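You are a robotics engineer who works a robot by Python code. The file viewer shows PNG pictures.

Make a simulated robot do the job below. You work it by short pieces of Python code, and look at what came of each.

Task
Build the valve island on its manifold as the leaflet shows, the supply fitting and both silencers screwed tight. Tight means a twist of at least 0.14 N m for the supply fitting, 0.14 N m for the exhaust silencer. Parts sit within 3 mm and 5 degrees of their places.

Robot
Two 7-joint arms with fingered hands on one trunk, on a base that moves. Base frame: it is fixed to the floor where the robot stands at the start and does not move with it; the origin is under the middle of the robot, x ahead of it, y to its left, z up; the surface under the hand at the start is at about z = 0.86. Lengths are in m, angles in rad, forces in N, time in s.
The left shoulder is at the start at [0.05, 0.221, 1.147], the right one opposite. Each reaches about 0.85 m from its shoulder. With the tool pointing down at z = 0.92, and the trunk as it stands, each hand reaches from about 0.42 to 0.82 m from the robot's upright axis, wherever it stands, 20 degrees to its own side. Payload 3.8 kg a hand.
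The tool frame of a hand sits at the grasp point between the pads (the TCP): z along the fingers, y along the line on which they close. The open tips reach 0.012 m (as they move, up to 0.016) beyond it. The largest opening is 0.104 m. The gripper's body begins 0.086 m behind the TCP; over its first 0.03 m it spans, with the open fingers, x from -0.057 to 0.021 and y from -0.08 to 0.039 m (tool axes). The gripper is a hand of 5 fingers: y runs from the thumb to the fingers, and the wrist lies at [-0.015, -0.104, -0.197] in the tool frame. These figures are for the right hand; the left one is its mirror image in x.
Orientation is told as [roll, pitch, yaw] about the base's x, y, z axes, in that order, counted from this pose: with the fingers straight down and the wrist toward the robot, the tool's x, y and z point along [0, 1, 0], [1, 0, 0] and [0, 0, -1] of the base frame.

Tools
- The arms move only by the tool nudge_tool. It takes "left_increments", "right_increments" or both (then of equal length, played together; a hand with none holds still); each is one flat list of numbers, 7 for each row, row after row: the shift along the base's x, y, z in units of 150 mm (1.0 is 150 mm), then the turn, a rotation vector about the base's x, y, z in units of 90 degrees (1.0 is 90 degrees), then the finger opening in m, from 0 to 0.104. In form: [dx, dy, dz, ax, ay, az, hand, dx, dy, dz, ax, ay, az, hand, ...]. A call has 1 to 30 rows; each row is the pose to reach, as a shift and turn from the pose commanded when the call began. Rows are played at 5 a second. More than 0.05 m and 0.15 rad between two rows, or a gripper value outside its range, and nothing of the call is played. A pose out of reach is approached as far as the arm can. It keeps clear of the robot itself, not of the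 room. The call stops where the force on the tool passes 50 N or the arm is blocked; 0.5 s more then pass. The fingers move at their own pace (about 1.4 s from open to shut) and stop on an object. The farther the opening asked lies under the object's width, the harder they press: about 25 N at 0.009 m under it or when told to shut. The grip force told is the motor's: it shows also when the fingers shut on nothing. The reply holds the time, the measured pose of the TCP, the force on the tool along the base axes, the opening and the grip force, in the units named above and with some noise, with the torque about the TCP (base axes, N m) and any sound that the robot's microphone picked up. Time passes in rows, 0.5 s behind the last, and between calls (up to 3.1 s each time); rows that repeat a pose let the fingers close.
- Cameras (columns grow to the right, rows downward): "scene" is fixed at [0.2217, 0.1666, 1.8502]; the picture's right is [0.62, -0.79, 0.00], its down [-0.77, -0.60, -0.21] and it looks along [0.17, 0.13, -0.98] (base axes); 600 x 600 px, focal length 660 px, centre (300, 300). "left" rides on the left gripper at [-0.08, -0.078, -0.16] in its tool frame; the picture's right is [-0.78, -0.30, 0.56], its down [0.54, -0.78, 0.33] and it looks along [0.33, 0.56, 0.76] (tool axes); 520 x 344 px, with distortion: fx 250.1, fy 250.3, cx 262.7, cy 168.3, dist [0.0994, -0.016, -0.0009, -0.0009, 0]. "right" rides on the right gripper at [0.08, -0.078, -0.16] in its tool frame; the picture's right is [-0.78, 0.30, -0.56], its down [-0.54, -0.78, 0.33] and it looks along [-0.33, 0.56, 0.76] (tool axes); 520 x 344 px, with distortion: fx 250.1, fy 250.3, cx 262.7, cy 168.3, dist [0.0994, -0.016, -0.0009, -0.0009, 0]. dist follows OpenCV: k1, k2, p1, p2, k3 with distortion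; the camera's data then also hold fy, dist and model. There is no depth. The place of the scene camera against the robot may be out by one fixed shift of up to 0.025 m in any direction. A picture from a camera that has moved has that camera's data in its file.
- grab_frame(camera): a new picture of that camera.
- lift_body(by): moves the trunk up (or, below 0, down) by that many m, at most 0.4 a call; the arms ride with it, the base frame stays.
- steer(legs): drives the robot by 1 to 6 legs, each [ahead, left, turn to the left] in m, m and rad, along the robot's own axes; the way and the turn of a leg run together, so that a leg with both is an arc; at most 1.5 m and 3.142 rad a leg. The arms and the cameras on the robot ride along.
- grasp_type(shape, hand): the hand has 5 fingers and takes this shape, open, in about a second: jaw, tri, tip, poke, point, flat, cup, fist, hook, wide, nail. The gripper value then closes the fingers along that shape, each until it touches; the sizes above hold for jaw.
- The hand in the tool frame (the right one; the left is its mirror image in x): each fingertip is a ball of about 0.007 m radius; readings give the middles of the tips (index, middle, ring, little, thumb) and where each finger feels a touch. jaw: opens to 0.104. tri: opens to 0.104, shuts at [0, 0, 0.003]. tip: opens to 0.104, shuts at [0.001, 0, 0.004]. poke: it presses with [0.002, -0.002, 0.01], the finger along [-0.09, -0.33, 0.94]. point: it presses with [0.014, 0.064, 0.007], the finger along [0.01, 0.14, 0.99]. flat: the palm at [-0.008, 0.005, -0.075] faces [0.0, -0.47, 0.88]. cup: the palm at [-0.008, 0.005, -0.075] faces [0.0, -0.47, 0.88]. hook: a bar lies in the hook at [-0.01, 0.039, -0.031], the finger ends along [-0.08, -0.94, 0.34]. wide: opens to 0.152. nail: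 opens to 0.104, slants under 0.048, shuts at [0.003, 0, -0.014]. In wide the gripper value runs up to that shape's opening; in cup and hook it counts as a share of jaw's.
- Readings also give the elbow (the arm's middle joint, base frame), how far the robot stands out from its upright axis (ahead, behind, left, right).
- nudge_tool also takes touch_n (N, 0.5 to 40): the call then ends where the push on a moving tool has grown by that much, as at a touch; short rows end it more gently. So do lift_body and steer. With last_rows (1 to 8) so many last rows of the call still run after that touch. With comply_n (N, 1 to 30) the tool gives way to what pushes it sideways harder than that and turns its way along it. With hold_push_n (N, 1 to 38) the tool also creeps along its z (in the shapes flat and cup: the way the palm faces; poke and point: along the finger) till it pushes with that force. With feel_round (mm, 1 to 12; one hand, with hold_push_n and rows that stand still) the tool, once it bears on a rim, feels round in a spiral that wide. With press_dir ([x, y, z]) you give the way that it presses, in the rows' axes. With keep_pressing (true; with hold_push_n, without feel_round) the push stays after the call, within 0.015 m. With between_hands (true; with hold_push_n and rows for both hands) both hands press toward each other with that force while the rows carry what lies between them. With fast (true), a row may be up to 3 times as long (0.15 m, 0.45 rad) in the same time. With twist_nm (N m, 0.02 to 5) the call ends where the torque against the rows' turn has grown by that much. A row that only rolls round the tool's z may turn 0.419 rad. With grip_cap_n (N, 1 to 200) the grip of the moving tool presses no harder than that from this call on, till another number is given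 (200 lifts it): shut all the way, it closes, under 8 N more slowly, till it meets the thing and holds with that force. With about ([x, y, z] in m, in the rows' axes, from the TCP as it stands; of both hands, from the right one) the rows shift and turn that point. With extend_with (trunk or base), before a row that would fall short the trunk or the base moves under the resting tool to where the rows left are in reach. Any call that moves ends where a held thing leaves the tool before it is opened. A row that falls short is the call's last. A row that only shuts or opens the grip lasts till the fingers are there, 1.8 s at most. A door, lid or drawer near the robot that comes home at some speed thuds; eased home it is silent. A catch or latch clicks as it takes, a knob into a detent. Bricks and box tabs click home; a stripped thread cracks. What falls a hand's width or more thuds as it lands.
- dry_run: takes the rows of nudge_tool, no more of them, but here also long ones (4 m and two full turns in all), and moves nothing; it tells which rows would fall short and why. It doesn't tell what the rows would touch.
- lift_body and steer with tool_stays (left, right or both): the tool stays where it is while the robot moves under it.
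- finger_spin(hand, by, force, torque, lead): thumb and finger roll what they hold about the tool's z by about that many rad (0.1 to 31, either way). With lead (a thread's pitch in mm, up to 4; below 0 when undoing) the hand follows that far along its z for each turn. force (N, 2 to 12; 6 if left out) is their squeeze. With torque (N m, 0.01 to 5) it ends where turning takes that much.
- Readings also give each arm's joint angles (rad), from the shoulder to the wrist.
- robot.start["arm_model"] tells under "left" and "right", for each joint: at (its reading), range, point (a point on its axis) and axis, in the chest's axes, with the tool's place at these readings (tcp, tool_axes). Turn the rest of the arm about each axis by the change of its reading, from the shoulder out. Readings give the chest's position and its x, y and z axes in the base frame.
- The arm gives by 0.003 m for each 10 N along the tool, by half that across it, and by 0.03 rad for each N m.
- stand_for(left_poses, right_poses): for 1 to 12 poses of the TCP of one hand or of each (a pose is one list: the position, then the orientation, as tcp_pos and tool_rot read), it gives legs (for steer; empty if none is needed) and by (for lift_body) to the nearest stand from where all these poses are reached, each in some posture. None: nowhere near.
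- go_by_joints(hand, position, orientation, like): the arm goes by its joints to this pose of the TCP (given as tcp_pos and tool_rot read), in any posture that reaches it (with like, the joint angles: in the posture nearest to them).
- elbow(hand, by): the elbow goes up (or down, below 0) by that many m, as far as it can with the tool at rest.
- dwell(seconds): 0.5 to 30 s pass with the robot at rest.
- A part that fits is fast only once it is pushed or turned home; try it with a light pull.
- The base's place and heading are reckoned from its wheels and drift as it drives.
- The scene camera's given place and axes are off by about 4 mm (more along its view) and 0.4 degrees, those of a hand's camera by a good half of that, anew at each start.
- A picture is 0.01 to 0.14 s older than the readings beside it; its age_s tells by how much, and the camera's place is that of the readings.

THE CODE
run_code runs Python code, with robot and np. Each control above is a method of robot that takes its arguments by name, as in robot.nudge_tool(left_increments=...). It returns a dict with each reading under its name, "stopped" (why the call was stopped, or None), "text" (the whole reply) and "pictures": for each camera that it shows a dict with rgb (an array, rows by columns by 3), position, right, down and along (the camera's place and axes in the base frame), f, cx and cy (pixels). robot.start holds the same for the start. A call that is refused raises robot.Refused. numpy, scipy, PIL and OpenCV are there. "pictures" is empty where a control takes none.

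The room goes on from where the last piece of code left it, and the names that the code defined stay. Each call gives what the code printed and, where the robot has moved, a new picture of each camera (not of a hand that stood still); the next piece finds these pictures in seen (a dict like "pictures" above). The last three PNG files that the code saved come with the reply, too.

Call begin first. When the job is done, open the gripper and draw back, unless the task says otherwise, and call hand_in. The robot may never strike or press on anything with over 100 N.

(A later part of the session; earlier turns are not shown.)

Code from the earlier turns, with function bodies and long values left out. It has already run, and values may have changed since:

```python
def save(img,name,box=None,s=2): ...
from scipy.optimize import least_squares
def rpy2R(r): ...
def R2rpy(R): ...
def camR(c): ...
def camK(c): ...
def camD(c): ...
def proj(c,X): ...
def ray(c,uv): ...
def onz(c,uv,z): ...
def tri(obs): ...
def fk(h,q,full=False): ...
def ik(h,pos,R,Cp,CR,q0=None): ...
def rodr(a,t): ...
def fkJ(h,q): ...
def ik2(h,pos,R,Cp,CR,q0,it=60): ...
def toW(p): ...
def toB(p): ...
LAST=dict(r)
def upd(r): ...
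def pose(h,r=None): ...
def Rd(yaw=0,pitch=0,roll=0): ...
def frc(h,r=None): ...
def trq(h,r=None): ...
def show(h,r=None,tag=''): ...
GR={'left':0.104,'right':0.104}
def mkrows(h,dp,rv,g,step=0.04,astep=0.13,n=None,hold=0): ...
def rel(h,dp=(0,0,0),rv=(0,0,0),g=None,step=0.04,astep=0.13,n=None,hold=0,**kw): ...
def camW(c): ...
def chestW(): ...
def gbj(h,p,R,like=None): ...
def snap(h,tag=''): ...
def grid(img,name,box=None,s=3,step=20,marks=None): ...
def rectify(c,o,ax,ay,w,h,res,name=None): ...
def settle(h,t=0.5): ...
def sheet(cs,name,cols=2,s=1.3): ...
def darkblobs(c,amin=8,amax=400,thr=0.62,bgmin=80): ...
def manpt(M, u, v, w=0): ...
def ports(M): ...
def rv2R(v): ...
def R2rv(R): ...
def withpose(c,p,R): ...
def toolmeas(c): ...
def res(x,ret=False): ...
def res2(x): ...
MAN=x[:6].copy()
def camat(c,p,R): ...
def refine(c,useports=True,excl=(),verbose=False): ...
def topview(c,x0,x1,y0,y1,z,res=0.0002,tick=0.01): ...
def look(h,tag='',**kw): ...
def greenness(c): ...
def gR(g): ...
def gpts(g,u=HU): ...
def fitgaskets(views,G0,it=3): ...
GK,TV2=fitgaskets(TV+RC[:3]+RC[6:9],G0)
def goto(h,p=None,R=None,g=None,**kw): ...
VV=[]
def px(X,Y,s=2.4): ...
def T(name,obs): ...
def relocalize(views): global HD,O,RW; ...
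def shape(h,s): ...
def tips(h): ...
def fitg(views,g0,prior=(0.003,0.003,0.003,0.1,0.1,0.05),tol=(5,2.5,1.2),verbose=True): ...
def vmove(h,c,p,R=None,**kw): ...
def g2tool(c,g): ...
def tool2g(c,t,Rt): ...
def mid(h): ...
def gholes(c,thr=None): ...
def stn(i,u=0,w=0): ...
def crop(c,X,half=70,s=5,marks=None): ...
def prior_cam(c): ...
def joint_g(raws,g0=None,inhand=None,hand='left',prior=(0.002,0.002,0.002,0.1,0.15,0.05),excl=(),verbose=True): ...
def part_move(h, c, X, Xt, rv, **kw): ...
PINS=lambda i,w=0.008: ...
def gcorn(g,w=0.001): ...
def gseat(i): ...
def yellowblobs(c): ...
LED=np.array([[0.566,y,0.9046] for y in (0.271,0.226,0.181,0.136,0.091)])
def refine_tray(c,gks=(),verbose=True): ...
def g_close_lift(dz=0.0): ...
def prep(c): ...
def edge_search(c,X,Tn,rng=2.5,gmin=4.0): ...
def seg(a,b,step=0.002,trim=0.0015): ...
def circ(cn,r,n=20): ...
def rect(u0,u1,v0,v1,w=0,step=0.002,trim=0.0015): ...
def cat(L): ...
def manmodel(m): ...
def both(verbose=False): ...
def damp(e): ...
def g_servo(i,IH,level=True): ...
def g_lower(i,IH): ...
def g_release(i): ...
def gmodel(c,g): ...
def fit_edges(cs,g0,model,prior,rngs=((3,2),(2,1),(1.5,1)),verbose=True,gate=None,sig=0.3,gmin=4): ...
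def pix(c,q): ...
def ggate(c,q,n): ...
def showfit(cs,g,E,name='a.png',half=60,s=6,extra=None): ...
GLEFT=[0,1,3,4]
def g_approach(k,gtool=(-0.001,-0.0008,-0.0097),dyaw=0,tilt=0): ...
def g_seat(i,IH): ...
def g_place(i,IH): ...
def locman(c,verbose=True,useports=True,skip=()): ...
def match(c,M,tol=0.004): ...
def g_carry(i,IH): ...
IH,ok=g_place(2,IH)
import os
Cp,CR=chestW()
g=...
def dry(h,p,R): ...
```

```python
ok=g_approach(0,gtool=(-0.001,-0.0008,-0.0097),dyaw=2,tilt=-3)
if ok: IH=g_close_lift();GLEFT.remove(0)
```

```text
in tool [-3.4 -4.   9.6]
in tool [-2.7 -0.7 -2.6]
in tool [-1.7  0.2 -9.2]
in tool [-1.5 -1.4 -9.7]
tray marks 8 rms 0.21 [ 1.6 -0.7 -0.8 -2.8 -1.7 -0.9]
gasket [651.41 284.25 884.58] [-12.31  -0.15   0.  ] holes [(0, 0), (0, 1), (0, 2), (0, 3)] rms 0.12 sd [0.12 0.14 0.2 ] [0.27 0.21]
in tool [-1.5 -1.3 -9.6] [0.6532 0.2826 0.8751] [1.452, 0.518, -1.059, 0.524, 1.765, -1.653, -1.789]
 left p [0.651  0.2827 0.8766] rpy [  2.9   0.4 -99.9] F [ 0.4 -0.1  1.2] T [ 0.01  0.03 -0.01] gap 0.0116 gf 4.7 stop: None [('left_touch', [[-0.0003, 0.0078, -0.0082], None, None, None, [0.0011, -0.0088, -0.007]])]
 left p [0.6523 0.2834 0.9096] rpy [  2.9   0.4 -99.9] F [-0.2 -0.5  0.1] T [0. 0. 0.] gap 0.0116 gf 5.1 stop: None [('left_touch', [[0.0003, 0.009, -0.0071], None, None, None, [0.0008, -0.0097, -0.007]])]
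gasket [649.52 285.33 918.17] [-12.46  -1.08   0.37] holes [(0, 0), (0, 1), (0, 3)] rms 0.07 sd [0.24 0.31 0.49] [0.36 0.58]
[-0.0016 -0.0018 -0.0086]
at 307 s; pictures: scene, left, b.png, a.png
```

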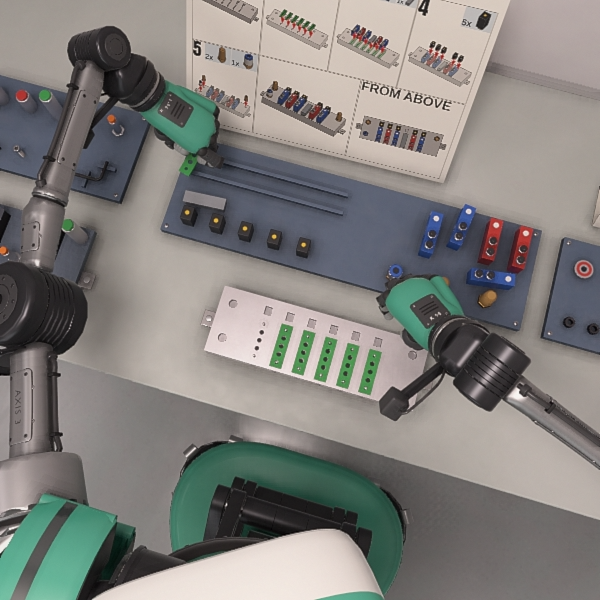

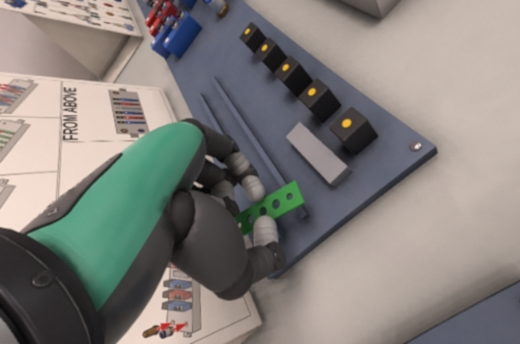

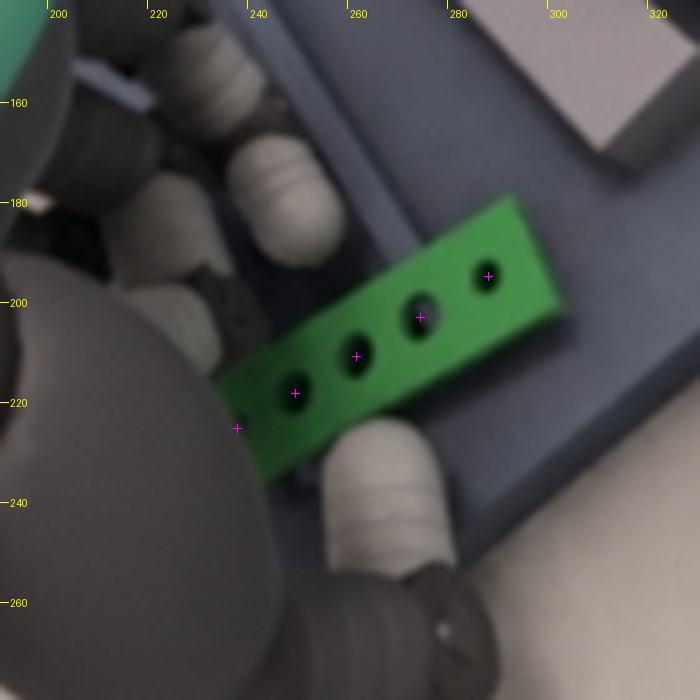

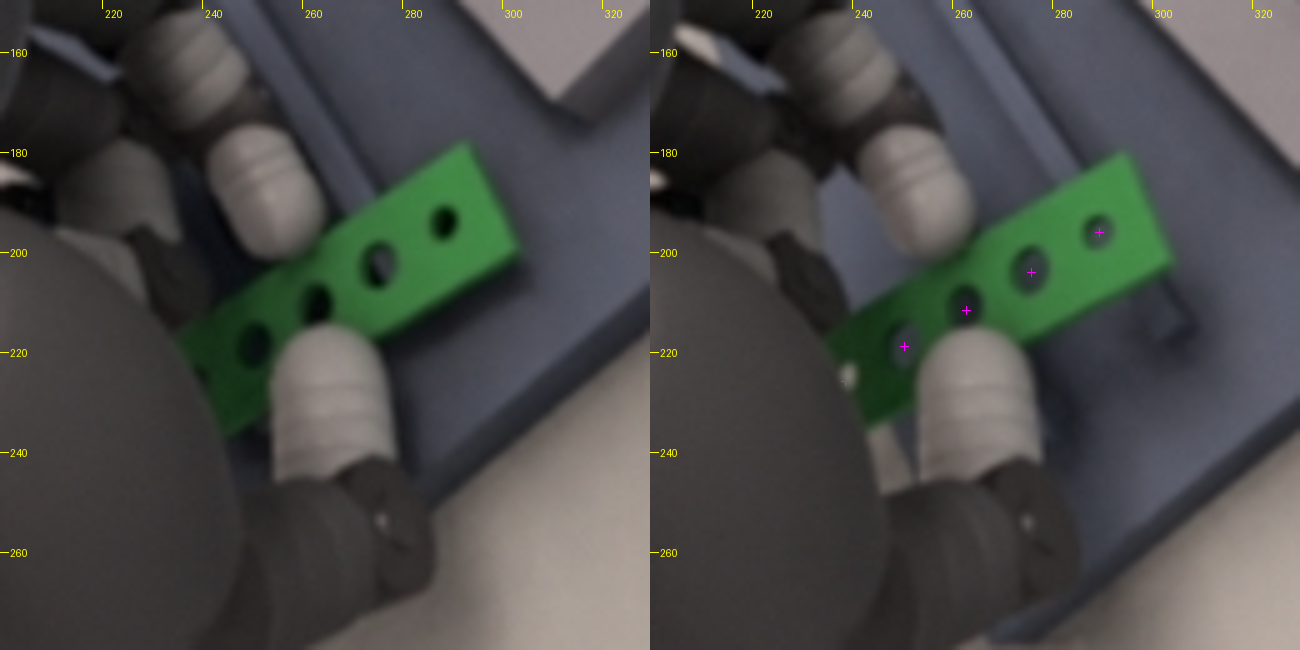

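```python
IH,ok=g_place(1,IH)
os.remove('a.png')
```

```text
tilt -1.7803871579425425 7.5
left edges 89 / 126 ports 2 shift [ 0.4  0.  -0.6  0.2  1.4 -1.3]
right edges 202 / 206 ports 1 shift [-0.1  0.5 -0.6 -0.4  0.3  0.2]
gasket [416.15 114.05 920.04] [-3.2   4.57 -0.46] holes [(0, 0), (0, 1), (0, 3), (1, 0), (1, 1)] rms 0.11 sd [0.04 0.09 0.18] [0.25 0.47]
  err [ -2.29  -0.49 -14.39] [2.98 4.57]
  err [ 0.1   0.27 -0.54] [ 0.61 -0.18]
  err [-0.03  0.37 -0.22] [-0.03 -0.1 ]
  err [ 0.34 -1.51  0.31] [0.14 0.14]
  err [-0.26 -0.44 -0.31] [0.02 0.25]
  err [ 0.53 -0.26  0.16] [0.1  0.12]
  err [ 0.47 -0.3   0.18] [0.16 0.32]
 left p [0.4143 0.1117 0.8863] rpy [ -3.   -0.2 -87.9] F [ 0.3 -0.6  0.5] T [ 0.02  0.   -0.03] gap 0.011 gf 5.2 stop: None [('left_touch', [[0.0013, 0.0067, -0.0063], None, None, None, [0.0006, -0.0109, -0.0065]])]
fit [414.43 113.14 894.13] [ 0.21 -0.2  -1.46] n [51, 24] in 70 sd [0.14 0.14 0.26] [0.43 0.72 1.36]
[[0.58, -0.59, 1.9], [0.58, -0.23, 2.07]]
fit [414.21 113.46 893.8 ] [ 0.17  0.   -1.04] n [83, 78] in 152 sd [0.08 0.07 0.09] [0.17 0.27 1.08]
final [[0.35, -0.26, 1.65], [0.35, 0.07, 1.65]]
at 324 s; pictures: scene, right, left, b.png, c.png
```

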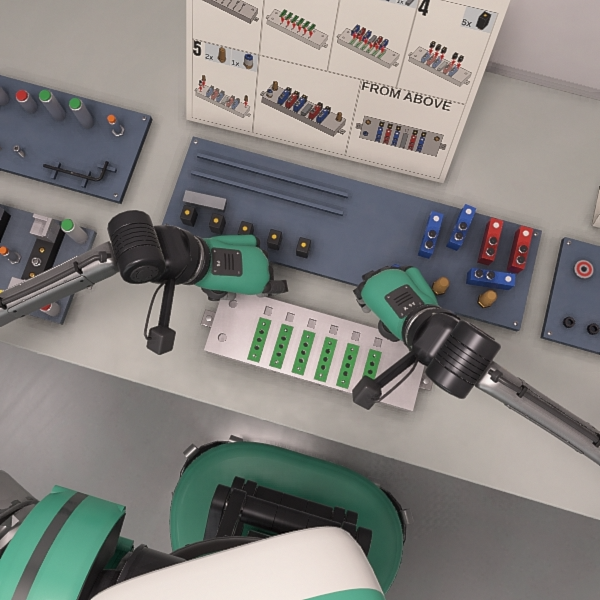

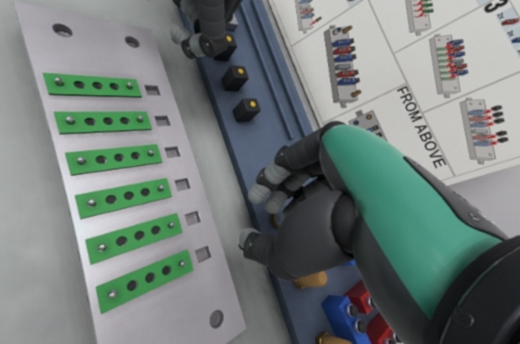

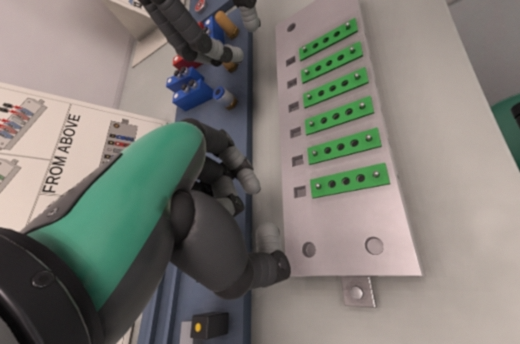

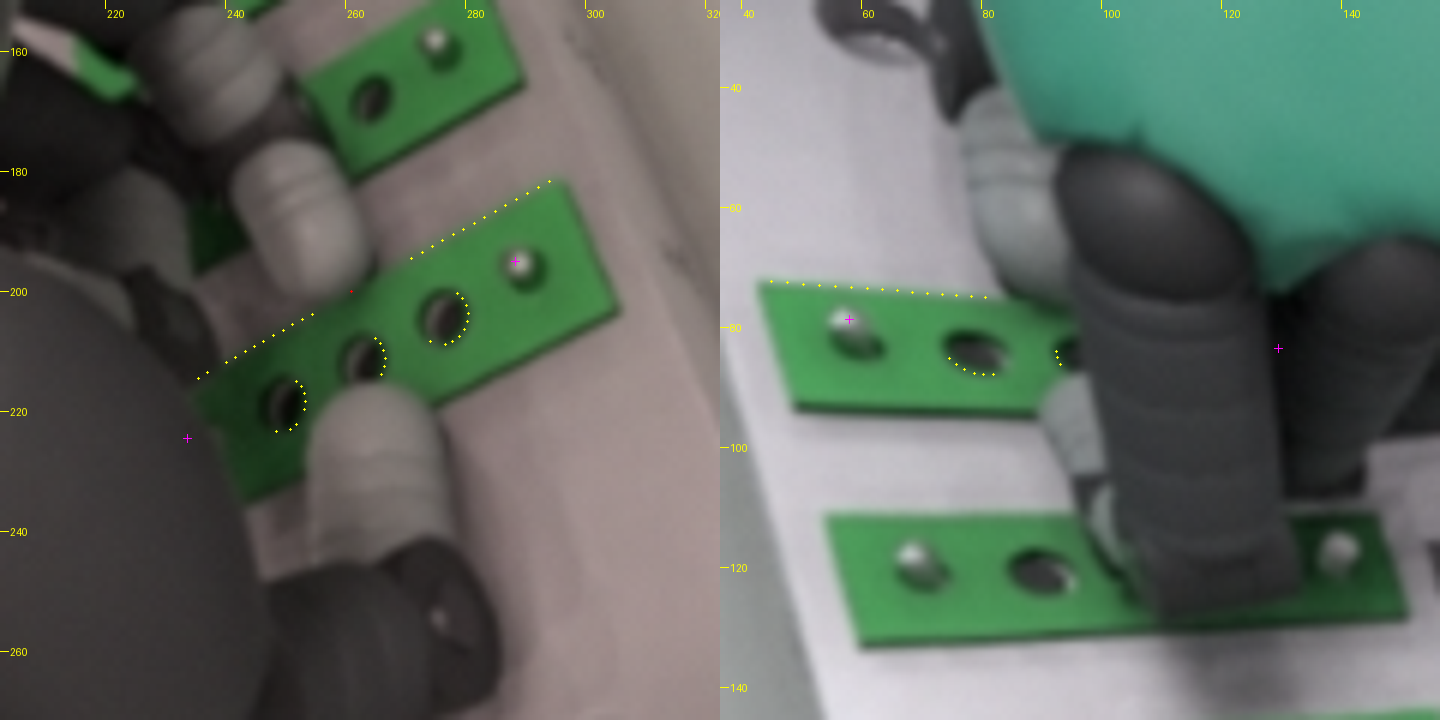

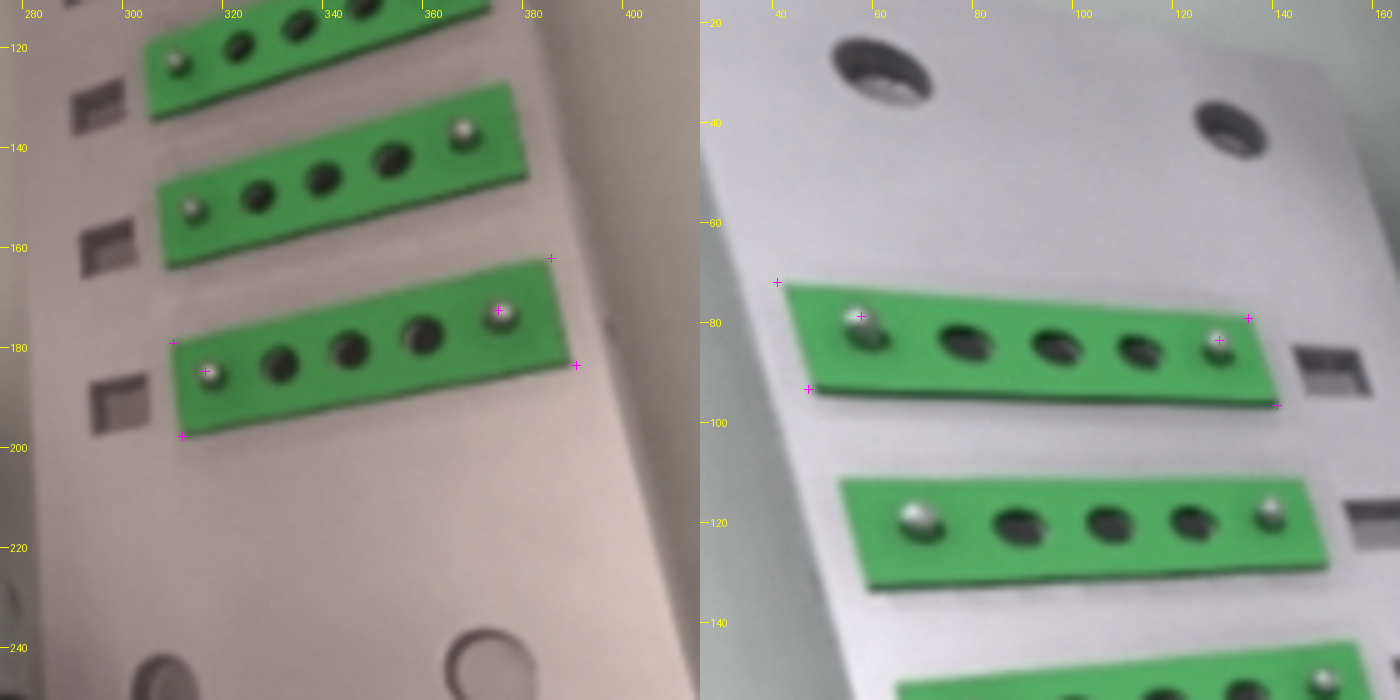

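```python
def boxmodel(L,W,H,extra=None,step=0.002,bottom=True):
    # origin at the middle of the underside
    lo=np.array([-L/2,-W/2,0]);hi=np.array([L/2,W/2,H])
    def model(c,g):
        cl=(c['position']-g[:3])@gR(g);out=[];ctr=(lo+hi)/2;dist=np.linalg.norm(cl-ctr)
        def vis(ax,s): return ((cl[ax]-hi[ax]) if s else (lo[ax]-cl[ax]))/dist
        for ax in range(3):
            a1,a2=[a for a in range(3) if a!=ax]
            for s1 in (0,1):
                for s2 in (0,1):
                    v1,v2=vis(a1,s1),vis(a2,s2)
                    if max(v1,v2)<=0: continue
                    # skip edges of faces seen too thin to resolve
                    thin=[v*(hi-lo)[o]/dist*250 for v,o in ((v1,a2),(v2,a1))]
                    if any(0.5<t<2.8 for t in thin): continue
                    if not bottom and a2==2 and s2==0: continue
                    p=np.zeros(3);p[a1]=hi[a1] if s1 else lo[a1];p[a2]=hi[a2] if s2 else lo[a2];q=p.copy();p[ax]=lo[ax];q[ax]=hi[ax]
                    out.append(seg(p,q,step,0.002))
        if extra: out+=extra
        return cat(out)
    return model
def fit_dims(cs,g0,dims,mk,prior,gate=None):
    g=np.array(g0,float);dims=np.array(dims,float)
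    for it in range(3):
        g,E=fit_edges(cs,g,mk(*dims),prior,verbose=False,gate=gate);g[2]=g0[2]
        d0=dims.copy()
        def f(x):
            gg=np.r_[x[:2],g[2],x[2],0,0];R=gR(gg);sc=x[3:]/d0
            return np.concatenate([((proj(c,(X*sc)@R.T+gg[:3])-q)*n).sum(1)/0.3 for c,(X,q,n) in zip(cs,E) if len(X)])
        s=least_squares(f,np.r_[g[:2],g[3],dims],x_scale=1e-3,loss='cauchy');dims=s.x[3:];g=np.r_[s.x[:2],g[2],s.x[2],0,0]
    print((g[:3]*1000).round(2),np.degrees(g[3]).round(2),(dims*1000).round(2),[len(e[0]) for e in E],np.median(np.abs(s.fun)).round(2))
    return g,dims,E
TZ=0.8752;PR=(0.002,0.002,0.0001,0.05,0.002,0.002)
BL,dims,E=fit_dims(TV2[1:6],[0.5977,0.2566,TZ,np.radians(-86.8),0,0],[0.064,0.018,0.012],boxmodel,PR)
showfit(TV2[2:5],BL,E[1:4],'a.png',half=70,s=3.4)
VAL={}
for nm,dot,p2 in [('B1',(660.1,-86.9),(616.2,-86)),('B2',(684.2,-130.8),(640.2,-125.2)),('R1',(674.1,-174.9),(630.4,-174.3)),('R2',(673.8,-219.6),(629.9,-219.6)),('B3',(598.7,-209.5),(593.4,-165.5))]:
    dot=np.array(dot)/1000;p2=np.array(p2)/1000;d=dot-p2
    VAL[nm],dims,E=fit_dims(VV[:5],np.r_[(dot+p2)/2,TZ,np.arctan2(d[1],d[0]),0,0],[0.064,0.018,0.028],boxmodel,PR)
    if nm=='B1': showfit(VV[1:4],VAL[nm],E[1:4],'b.png',half=70,s=3.4)
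CON=[]
for k in range(5):
    g,dims,E=fit_dims(TV2[:6],np.r_[LED[k,:2],TZ,0,0,0],[0.021,0.017,0.028],boxmodel,PR);CON.append(g)
    if k==2: showfit(TV2[3:6],g,E[3:6],'c.png',half=35,s=6.8)
```

```text
[597.97 256.69 875.2 ] -86.89 [64.   17.68 12.58] [37, 43, 39, 45, 34] 0.18
[638.01 -86.36 875.2 ] -1.3 [63.9  18.24 26.16] [120, 86, 76, 118, 86] 1.02
[ 661.72 -128.12  875.2 ] -8.04 [63.42 18.28 27.43] [45, 50, 105, 123, 25] 0.76
[ 651.99 -174.54  875.2 ] -0.16 [63.84 18.03 27.25] [16, 105, 108, 89, 60] 1.01
[ 651.38 -219.54  875.2 ] 0.15 [63.06 18.32 26.51] [46, 93, 117, 91, 59] 1.05
[ 596.23 -188.21  875.2 ] -82.7 [63.59 18.21 25.86] [67, 66, 31, 125, 54] 0.56
[566.09 271.04 875.2 ] 0.63 [20.7  18.06 28.47] [0, 2, 22, 63, 34, 13] 0.42
[565.8  226.07 875.2 ] 0.39 [20.53 17.51 28.97] [0, 21, 2, 64, 67, 15] 0.65
[566.24 181.03 875.2 ] 0.1 [21.58 17.54 28.31] [10, 14, 0, 80, 60, 34] 0.55
[566.06 136.23 875.2 ] 0.37 [21.44 17.37 28.38] [47, 3, 0, 79, 80, 41] 0.45
[565.88  91.14 875.2 ] 0.67 [21.52 17.73 27.93] [24, 0, 0, 62, 80, 66] 0.41
at 324 s; pictures: a.png, b.png, c.png
```

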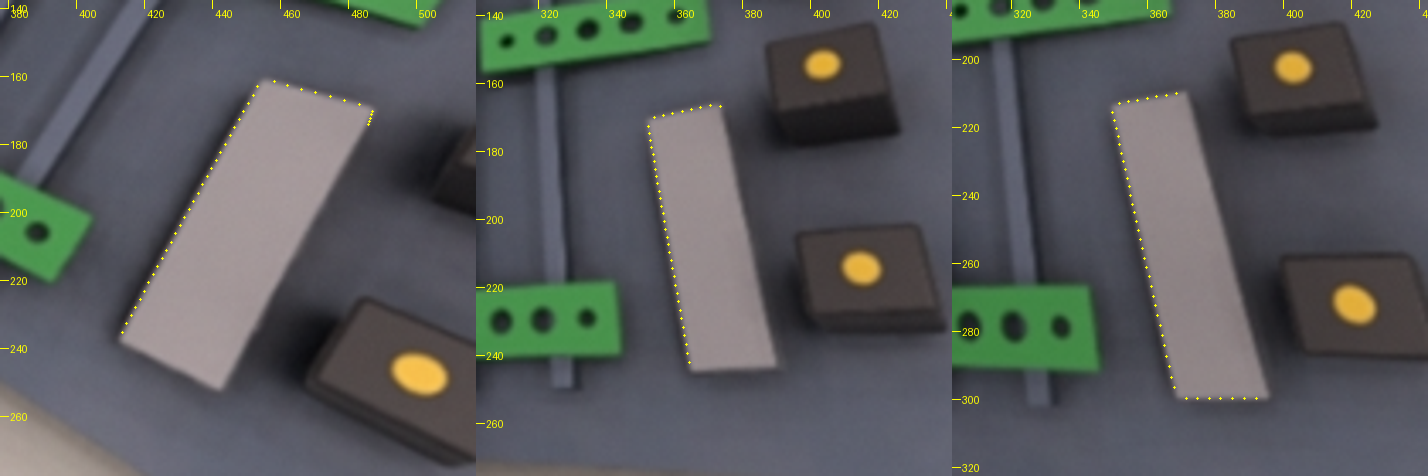

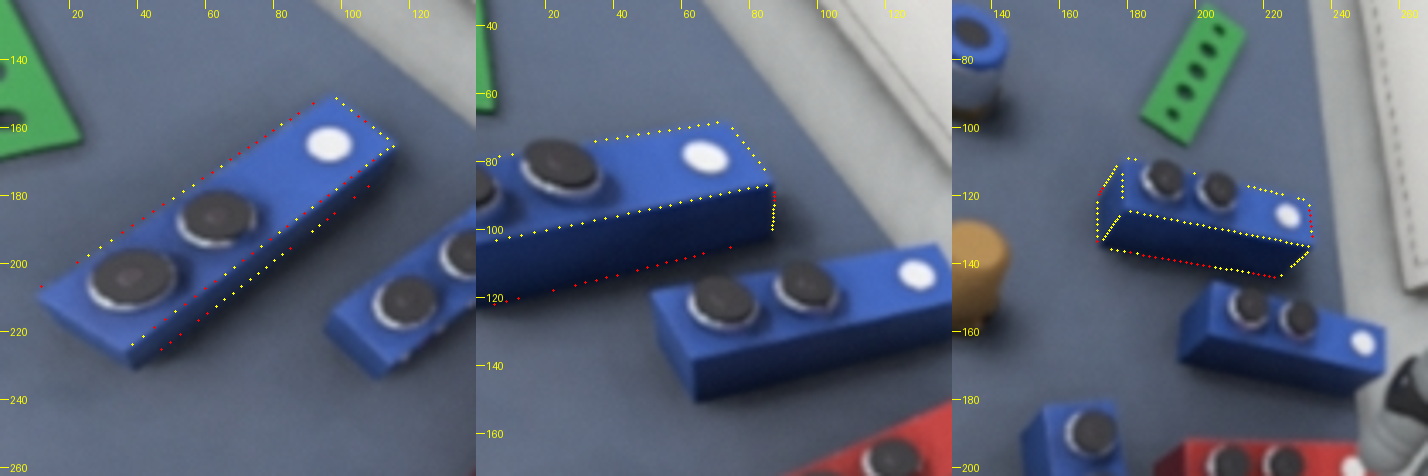

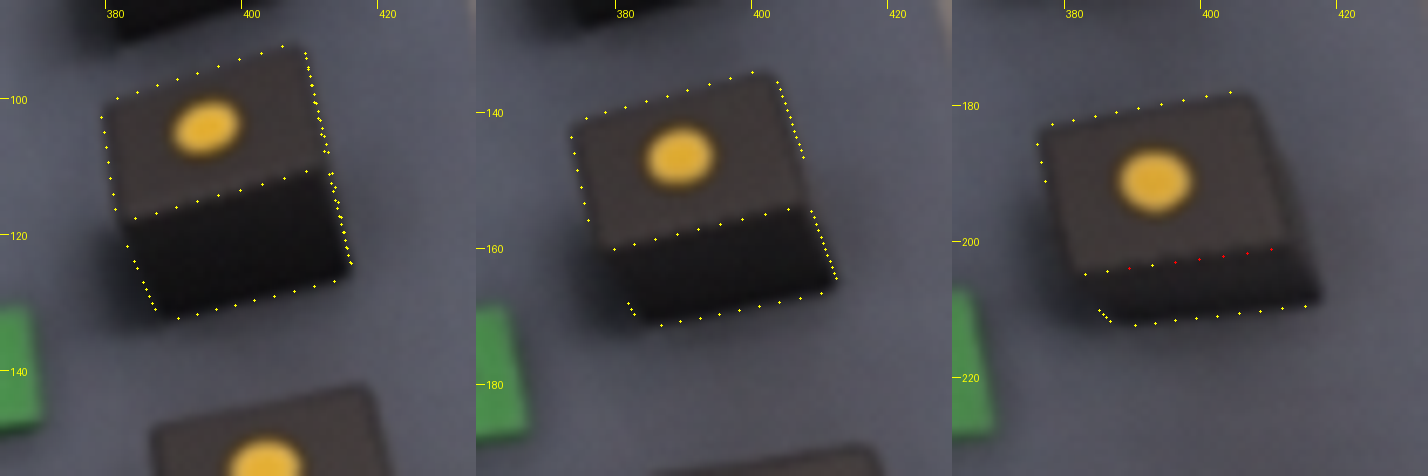

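```python
r=goto('right',[0.47,-0.2,0.99],Rd(55))
r=goto('left',[0.55,0.22,0.97],Rd(-87))
shape('left','tri')
BM=boxmodel(0.064,0.018,0.0123)
Rt=Rd(np.degrees(BL[3]))
r=goto('left',[BL[0],BL[1],0.95],Rt,g=0.076)
r=goto('left',[BL[0],BL[1],0.918],Rt,hold=3);print(tips('left')[[0,1,4]],LAST['left_finger_gap'])
c=refine_tray(snap('left'));g,E=fit_edges([c],BL,BM,(0.002,0.002,0.0002,0.05,0.002,0.002));print(g2tool(c,g)[0]*1000)
showfit([c],g,E,'a.png',half=100,s=5)
```

```text
[[-0.0091  0.0449  0.0046]
 [ 0.0097  0.0447  0.0041]
 [ 0.0008 -0.0459  0.0037]] 0.0778
tray marks 5 rms 0.02 [ 0.3  0.6 -0.4  0.4 -0.1 -0.2]
fit [597.41 256.97 876.19] [-86.76   0.02   0.04] n [82] in 79 sd [0.28 0.25 0.63] [0.19 0.18 0.19]
[-2.9423  0.1457 43.6272]
at 329 s; pictures: scene, right, left, a.png
```

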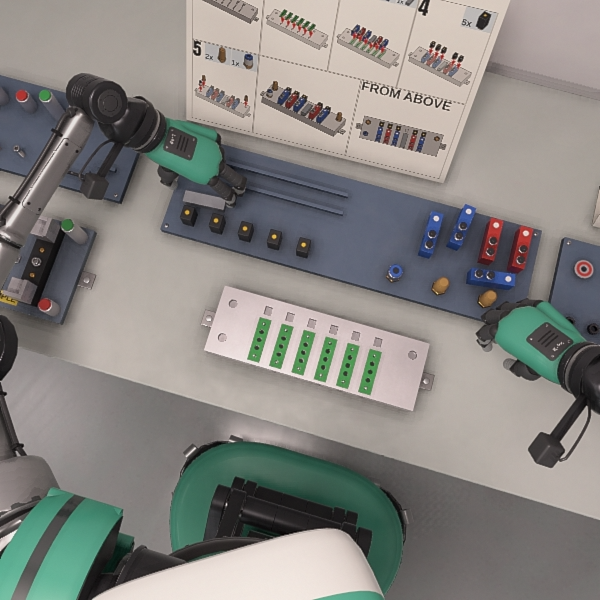

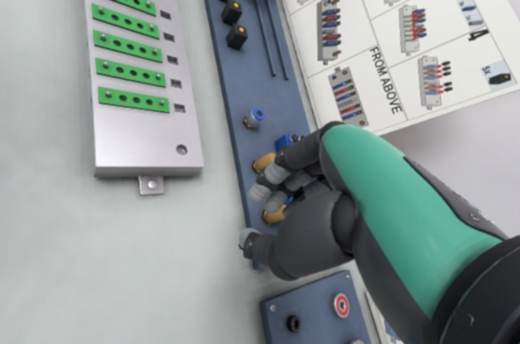

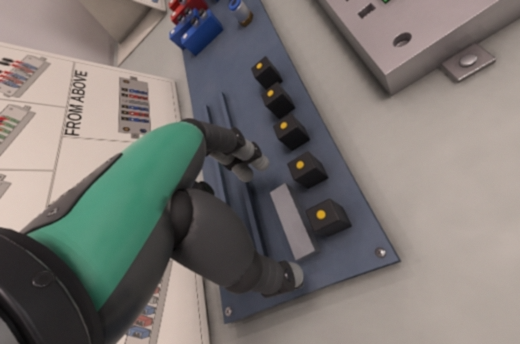

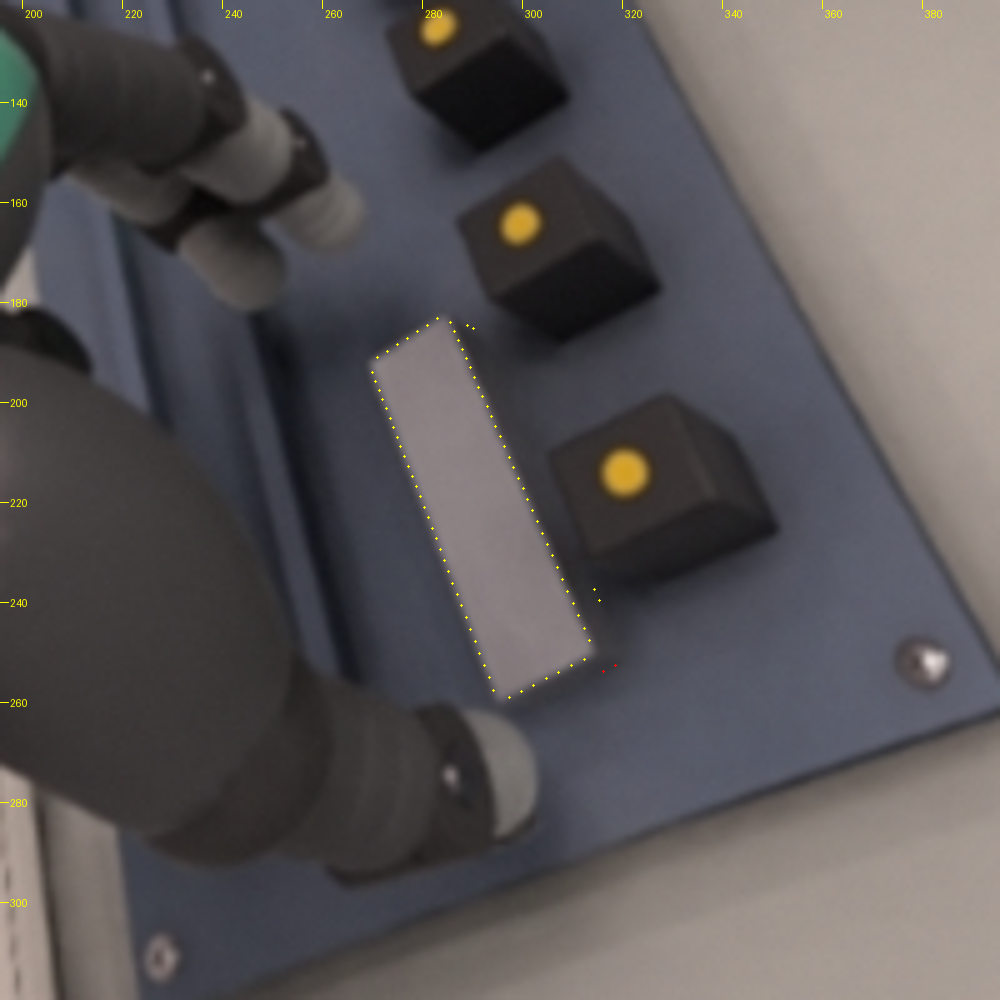

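```python
def rob(r,fs): return np.sign(r)*fs*np.sqrt(np.log1p((r/fs)**2))
def fit_edges(cs,g0,model,prior,rngs=((3,2),(2,1),(1.5,1)),verbose=True,gate=None,sig=0.3,gmin=4,ginit=None):
    g0=np.array(g0,float);g=g0.copy() if ginit is None else np.array(ginit,float);prior=np.array(prior,float)
    for rng,fs in rngs:
        E=[]
        for c in cs:
            X,Tn=model(c,g);R=gR(g);q,n,ok,b=edge_search(c,X@R.T+g[:3],Tn@R.T,rng,gmin)
            if gate is not None: ok&=gate(c,q,n)
            E.append((X[ok],q[ok],n[ok]))
        def f(x):
            R=gR(x)
            return np.concatenate([rob(((proj(c,X@R.T+x[:3])-q)*n).sum(1)/sig,fs) for c,(X,q,n) in zip(cs,E) if len(X)]+[(x-g0)/prior])
        s=least_squares(f,g,x_scale=1e-3,max_nfev=20);g=s.x
    sd=np.sqrt(np.diag(np.linalg.inv(s.jac.T@s.jac+1e-6*np.eye(6))))*1.5
    global NIN;NIN=int((np.abs(s.fun[:-6])<1.1).sum())
    if verbose: print('fit',(g[:3]*1000).round(2),np.degrees(g[3:]).round(2),'n',[len(e[0]) for e in E],'in',NIN,'sd',(sd[:3]*1000).round(2),np.degrees(sd[3:]).round(2))
    return g,E
def b_approach(h,g0,model,ptool,Rt,dzs=(0.012,0,0,0),tol=0.0006,loc=None):
    g=np.array(g0,float);ptool=np.array(ptool)
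    for dz in dzs:
        c=(loc or (lambda s:refine_tray(s,verbose=False)))(snap(h));g,E=fit_edges([c],g,model,(0.002,0.002,0.0001,0.03,0.001,0.001),verbose=False,rngs=((4,3),(3,2),(2,1),(1.5,1)));g[2]=g0[2]
        print('in tool',(g2tool(c,g)[0]*1000).round(1),NIN,np.degrees(g[3]).round(1))
        d=g[:3]-Rt@ptool+[0,0,dz]-c['tp']
        if dz==0 and np.abs(d).max()<tol: break
        r=rel(h,damp(d),R2rv(Rt@c['tR'].T)*(dz>0),step=0.005,hold=2,touch_n=3)
        if r['stopped']: show(h,r);break
    c=(loc or (lambda s:refine_tray(s,verbose=False)))(snap(h));g,E=fit_edges([c],g,model,(0.002,0.002,0.0001,0.03,0.001,0.001));t=g2tool(c,g)[0];print('in tool',(t*1000).round(1))
    showfit([c],g,E,'a.png',half=90,s=5)
    return g,t
g,t=b_approach('left',BL,BM,(0.0003,-0.0005,0.013),Rt,dzs=(0.022,0.008,0,0,0))
```

```text
in tool [-2.6  0.5 44.6] 80 -86.8
in tool [-1.  -1.3 34.9] 80 -86.8
in tool [ 0.1 -0.6 21.6] 85 -86.8
in tool [ 1.   0.2 13.4] 79 -86.8
in tool [ 0.5 -1.  13.9] 80 -86.8
fit [597.73 256.5  875.24] [-86.84  -0.07   0.09] n [85] in 80 sd [0.09 0.11 0.14] [0.16 0.08 0.09]
in tool [ 0.1 -1.1 12.2]
at 334 s; pictures: scene, left, a.png
```

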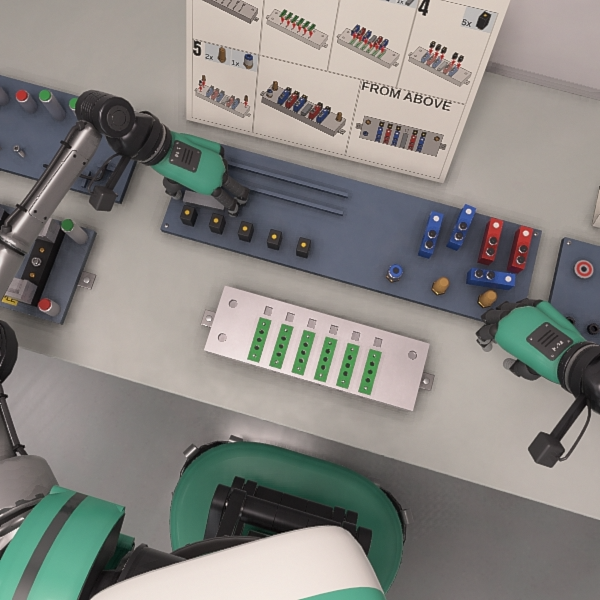

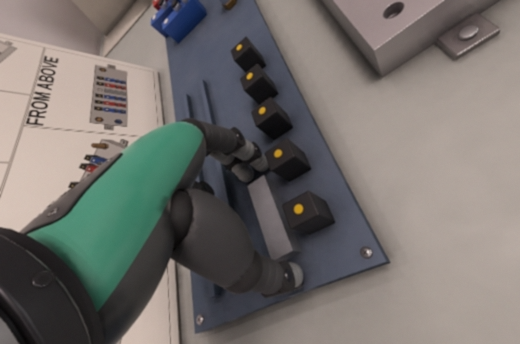

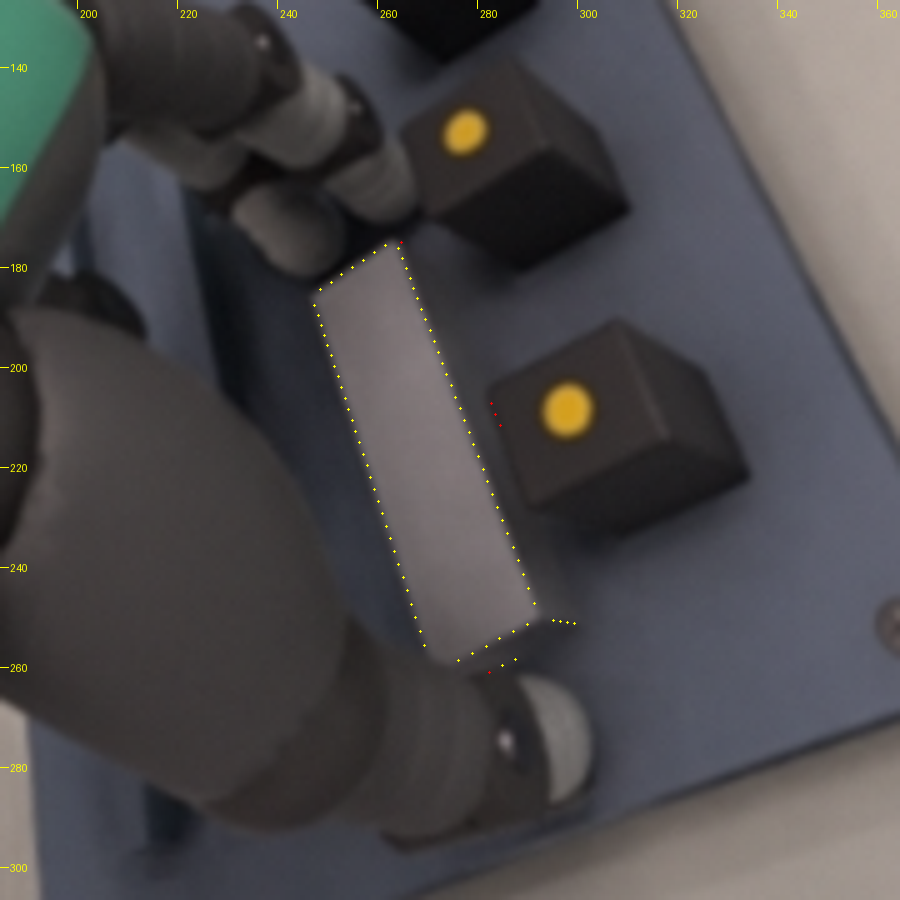

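```python
IH=g2tool(refine_tray(snap('left'),verbose=False),g)
r=rel('left',g=0.045,n=1,hold=3,grip_cap_n=10);show('left',r);print(tips('left')[[0,1,4]])
r=rel('left',[0,0,0.04],n=5,hold=2);show('left',r)
c=refine_tray(snap('left'),verbose=False)
g,E=fit_edges([c],tool2g(c,*IH),BM,(0.002,0.002,0.001,0.05,0.05,0.1),rngs=((4,3),(3,2),(2,1),(1.5,1)));IH=g2tool(c,g);print(IH[0]*1000)
showfit([c],g,E,'a.png',half=90,s=5)
```

```text
left p [0.5983 0.2545 0.8861] rpy [  0.    0.1 -86.9] F [-0.2 -0.   0.1] T [ 0.03 -0.04  0.01] gap 0.0588 gf 10.3 stop: None [('left_touch', [[-0.0094, 0.0302, 0.0047], [0.009, 0.0306, 0.004], None, None, [-0.0015, -0.0328, 0.0028]])]
[[-0.0087  0.0357  0.004 ]
 [ 0.0096  0.0363  0.0036]
 [-0.0014 -0.038   0.0029]]
 left p [0.5972 0.255  0.9285] rpy [  0.    0.1 -86.9] F [ 0.   0.5 -0.3] T [-0.01 -0.01 -0.03] gap 0.0588 gf 9.8 stop: None [('left_touch', [[-0.0091, 0.0315, 0.004], [0.0091, 0.0308, 0.0046], None, None, [-0.0013, -0.0334, 0.0031]])]
fit [595.58 257.94 918.66] [-85.77   1.2   -0.81] n [102] in 100 sd [0.31 0.35 0.6 ] [0.28 0.6  0.43]
[-1.6202 -1.8629  9.783 ]
at 337 s; pictures: scene, left, a.png
```

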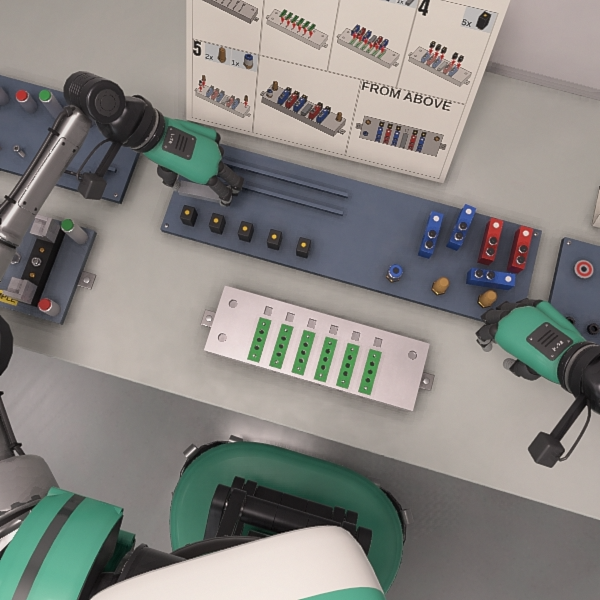

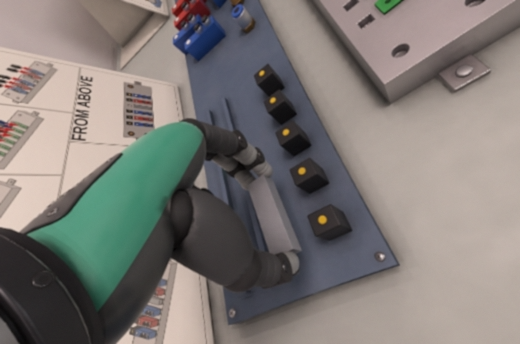

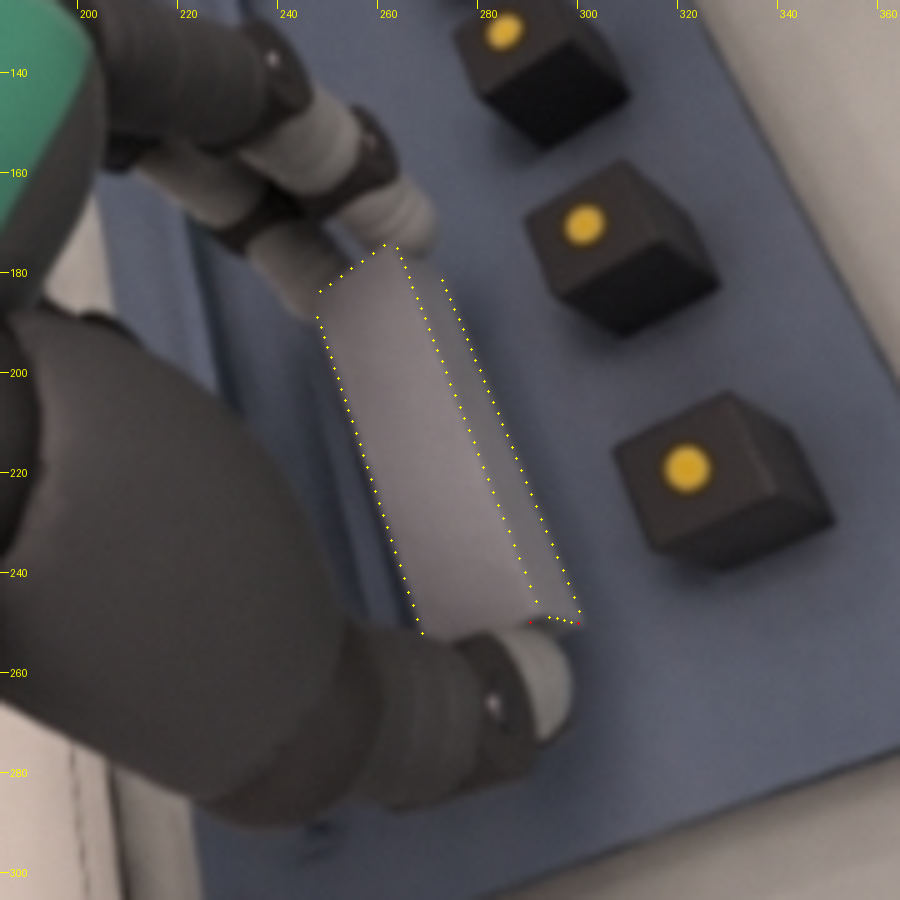

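```python
shape('right','tri');rel('right',g=0.02,n=1)
r=rel('left',[0,0,0.04])
def tool_for(IH,X,Rp):
    R=Rp@IH[1].T
    return np.asarray(X)-R@IH[0],R
RM=rv2R([0,0,MAN[3]])
p,R=tool_for(IH,stn(4,0,0.03),RM)
r=goto('left',[0.5,0.1,0.97],Rd(-45),step=0.03,astep=0.1)
r=goto('left',p+[0,0,0.02],R,step=0.03,astep=0.1);print(LAST['left_joint angles'])
r=goto('right',stn(4)+[0.10,-0.15,0.06],Rd(60,-25))
r=goto('left',p,R,hold=2);show('left',r)
cs=both(True)
g,E=fit_edges(cs,tool2g(cs[0],*IH),BM,(0.002,0.002,0.002,0.05,0.05,0.1),rngs=((4,3),(3,2),(2,1),(1.5,1)));print(g2tool(cs[0],g)[0]*1000)
showfit(cs,g,E,'a.png',half=70,s=5)
```

```text
[1.45, 0.569, -1.356, 2.367, 0.791, -1.85, 1.566]
 left p [0.4151 0.0166 0.9328] rpy [ 0.6 -1.2 -1.1] F [-0.5  0.2 -0.8] T [-0.02 -0.02 -0.01] gap 0.0579 gf 9.8 stop: None [('left_touch', [[-0.0087, 0.0308, 0.0043], [0.0094, 0.0309, 0.0043], None, None, [0.001, -0.0326, 0.0025]])]
left edges 142 / 165 ports 0 shift [ 0.3 -0.1  0.2  0.   4.4  0.4]
right edges 190 / 196 ports 0 shift [ 0.9  1.  -0.6  1.1 -0.6  2.5]
fit [415.12  16.55 920.35] [-1.42 -0.9  -1.59] n [64, 69] in 96 sd [0.13 0.14 0.12] [0.28 0.34 0.44]
[ 0.18   -0.4576 12.7326]
at 347 s; pictures: scene, right, left, a.png
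```

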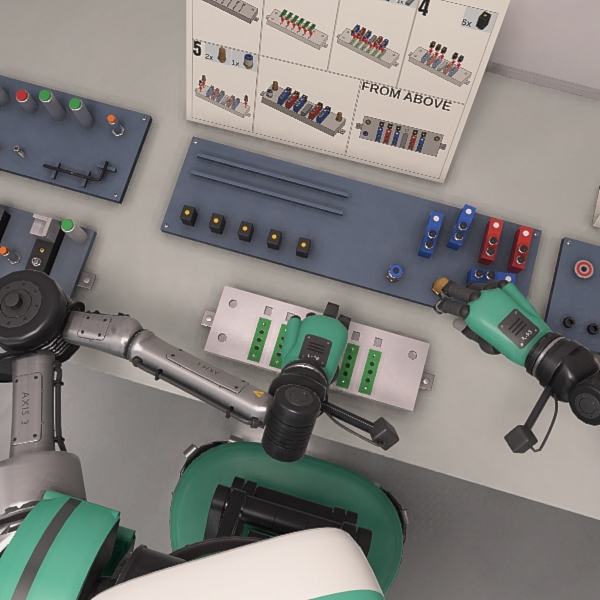

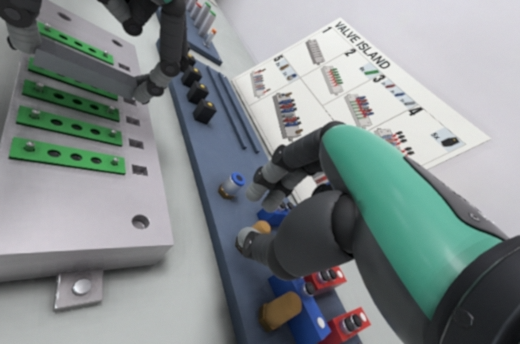

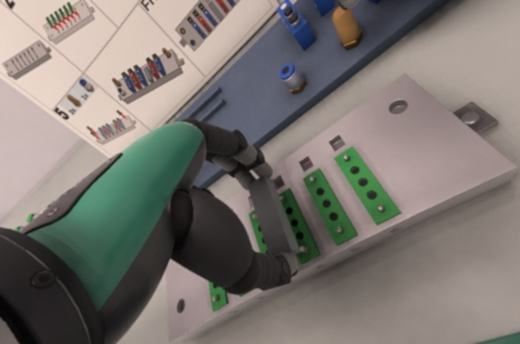

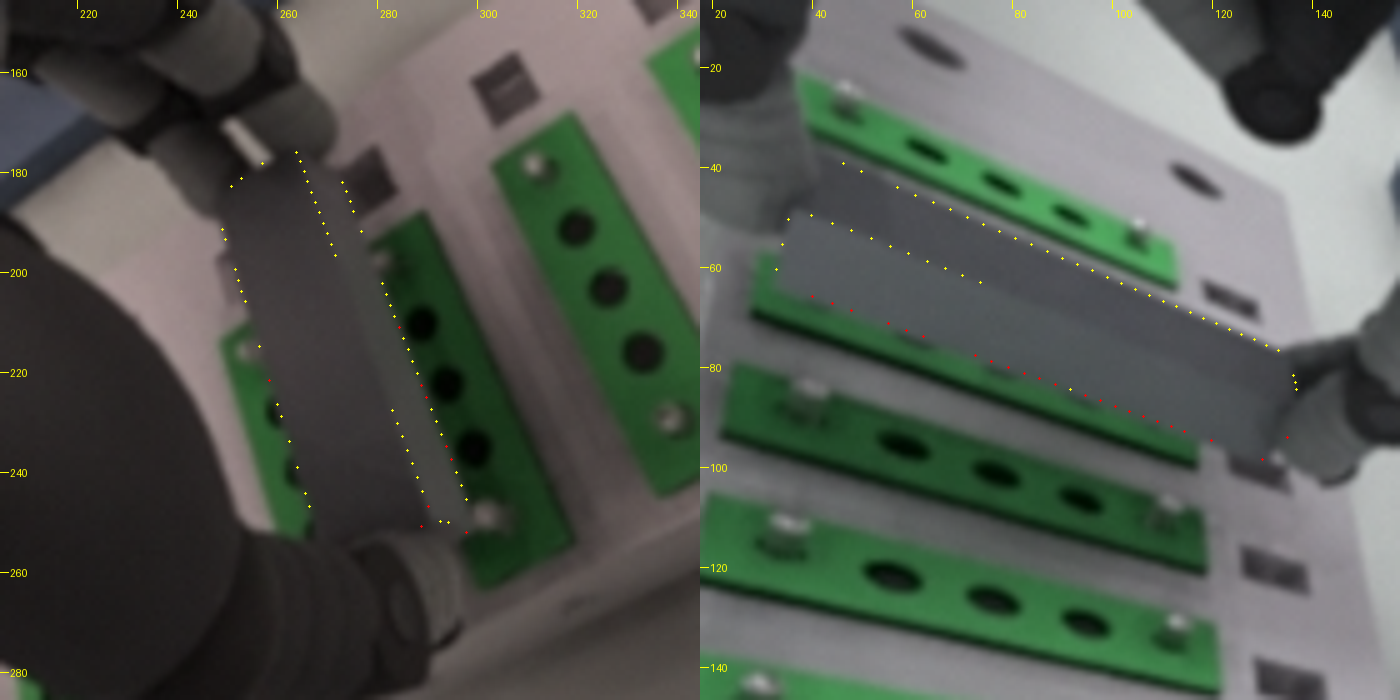

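```python
for H in (0.011,0.0115,0.012,0.0125,0.013,0.0135,0.014):
    print(H,end=' ');gg,E=fit_edges(cs,g+[0,0,0.0123-H,0,0,0],boxmodel(0.064,0.018,H),(0.002,0.002,0.002,0.05,0.05,0.1))
```

```text
0.011 fit [414.17  15.43 922.27] [-2.6  -3.15 -4.96] n [54, 41] in 73 sd [0.17 0.17 0.14] [0.38 0.52 0.62]
0.0115 fit [414.48  16.08 921.54] [-1.9  -1.61 -2.8 ] n [61, 48] in 89 sd [0.16 0.18 0.14] [0.33 0.35 0.53]
0.012 fit [415.03  16.36 920.79] [-1.35 -0.99 -1.99] n [67, 54] in 94 sd [0.14 0.15 0.12] [0.29 0.34 0.45]
0.0125 fit [415.14  16.75 919.97] [-1.5  -0.79 -1.3 ] n [64, 75] in 104 sd [0.09 0.14 0.12] [0.28 0.35 0.42]
0.013 fit [415.14  16.86 919.44] [-1.57 -0.88 -1.13] n [65, 70] in 122 sd [0.13 0.12 0.11] [0.27 0.32 0.4 ]
0.0135 fit [415.2   16.93 919.09] [-1.58 -0.85 -0.74] n [60, 56] in 107 sd [0.09 0.13 0.12] [0.26 0.33 0.49]
0.014 fit [415.17  17.09 918.77] [-1.37 -0.41  0.05] n [62, 54] in 100 sd [0.1  0.14 0.13] [0.24 0.32 0.49]
at 347 s; pictures: none, as the robot has not moved
```

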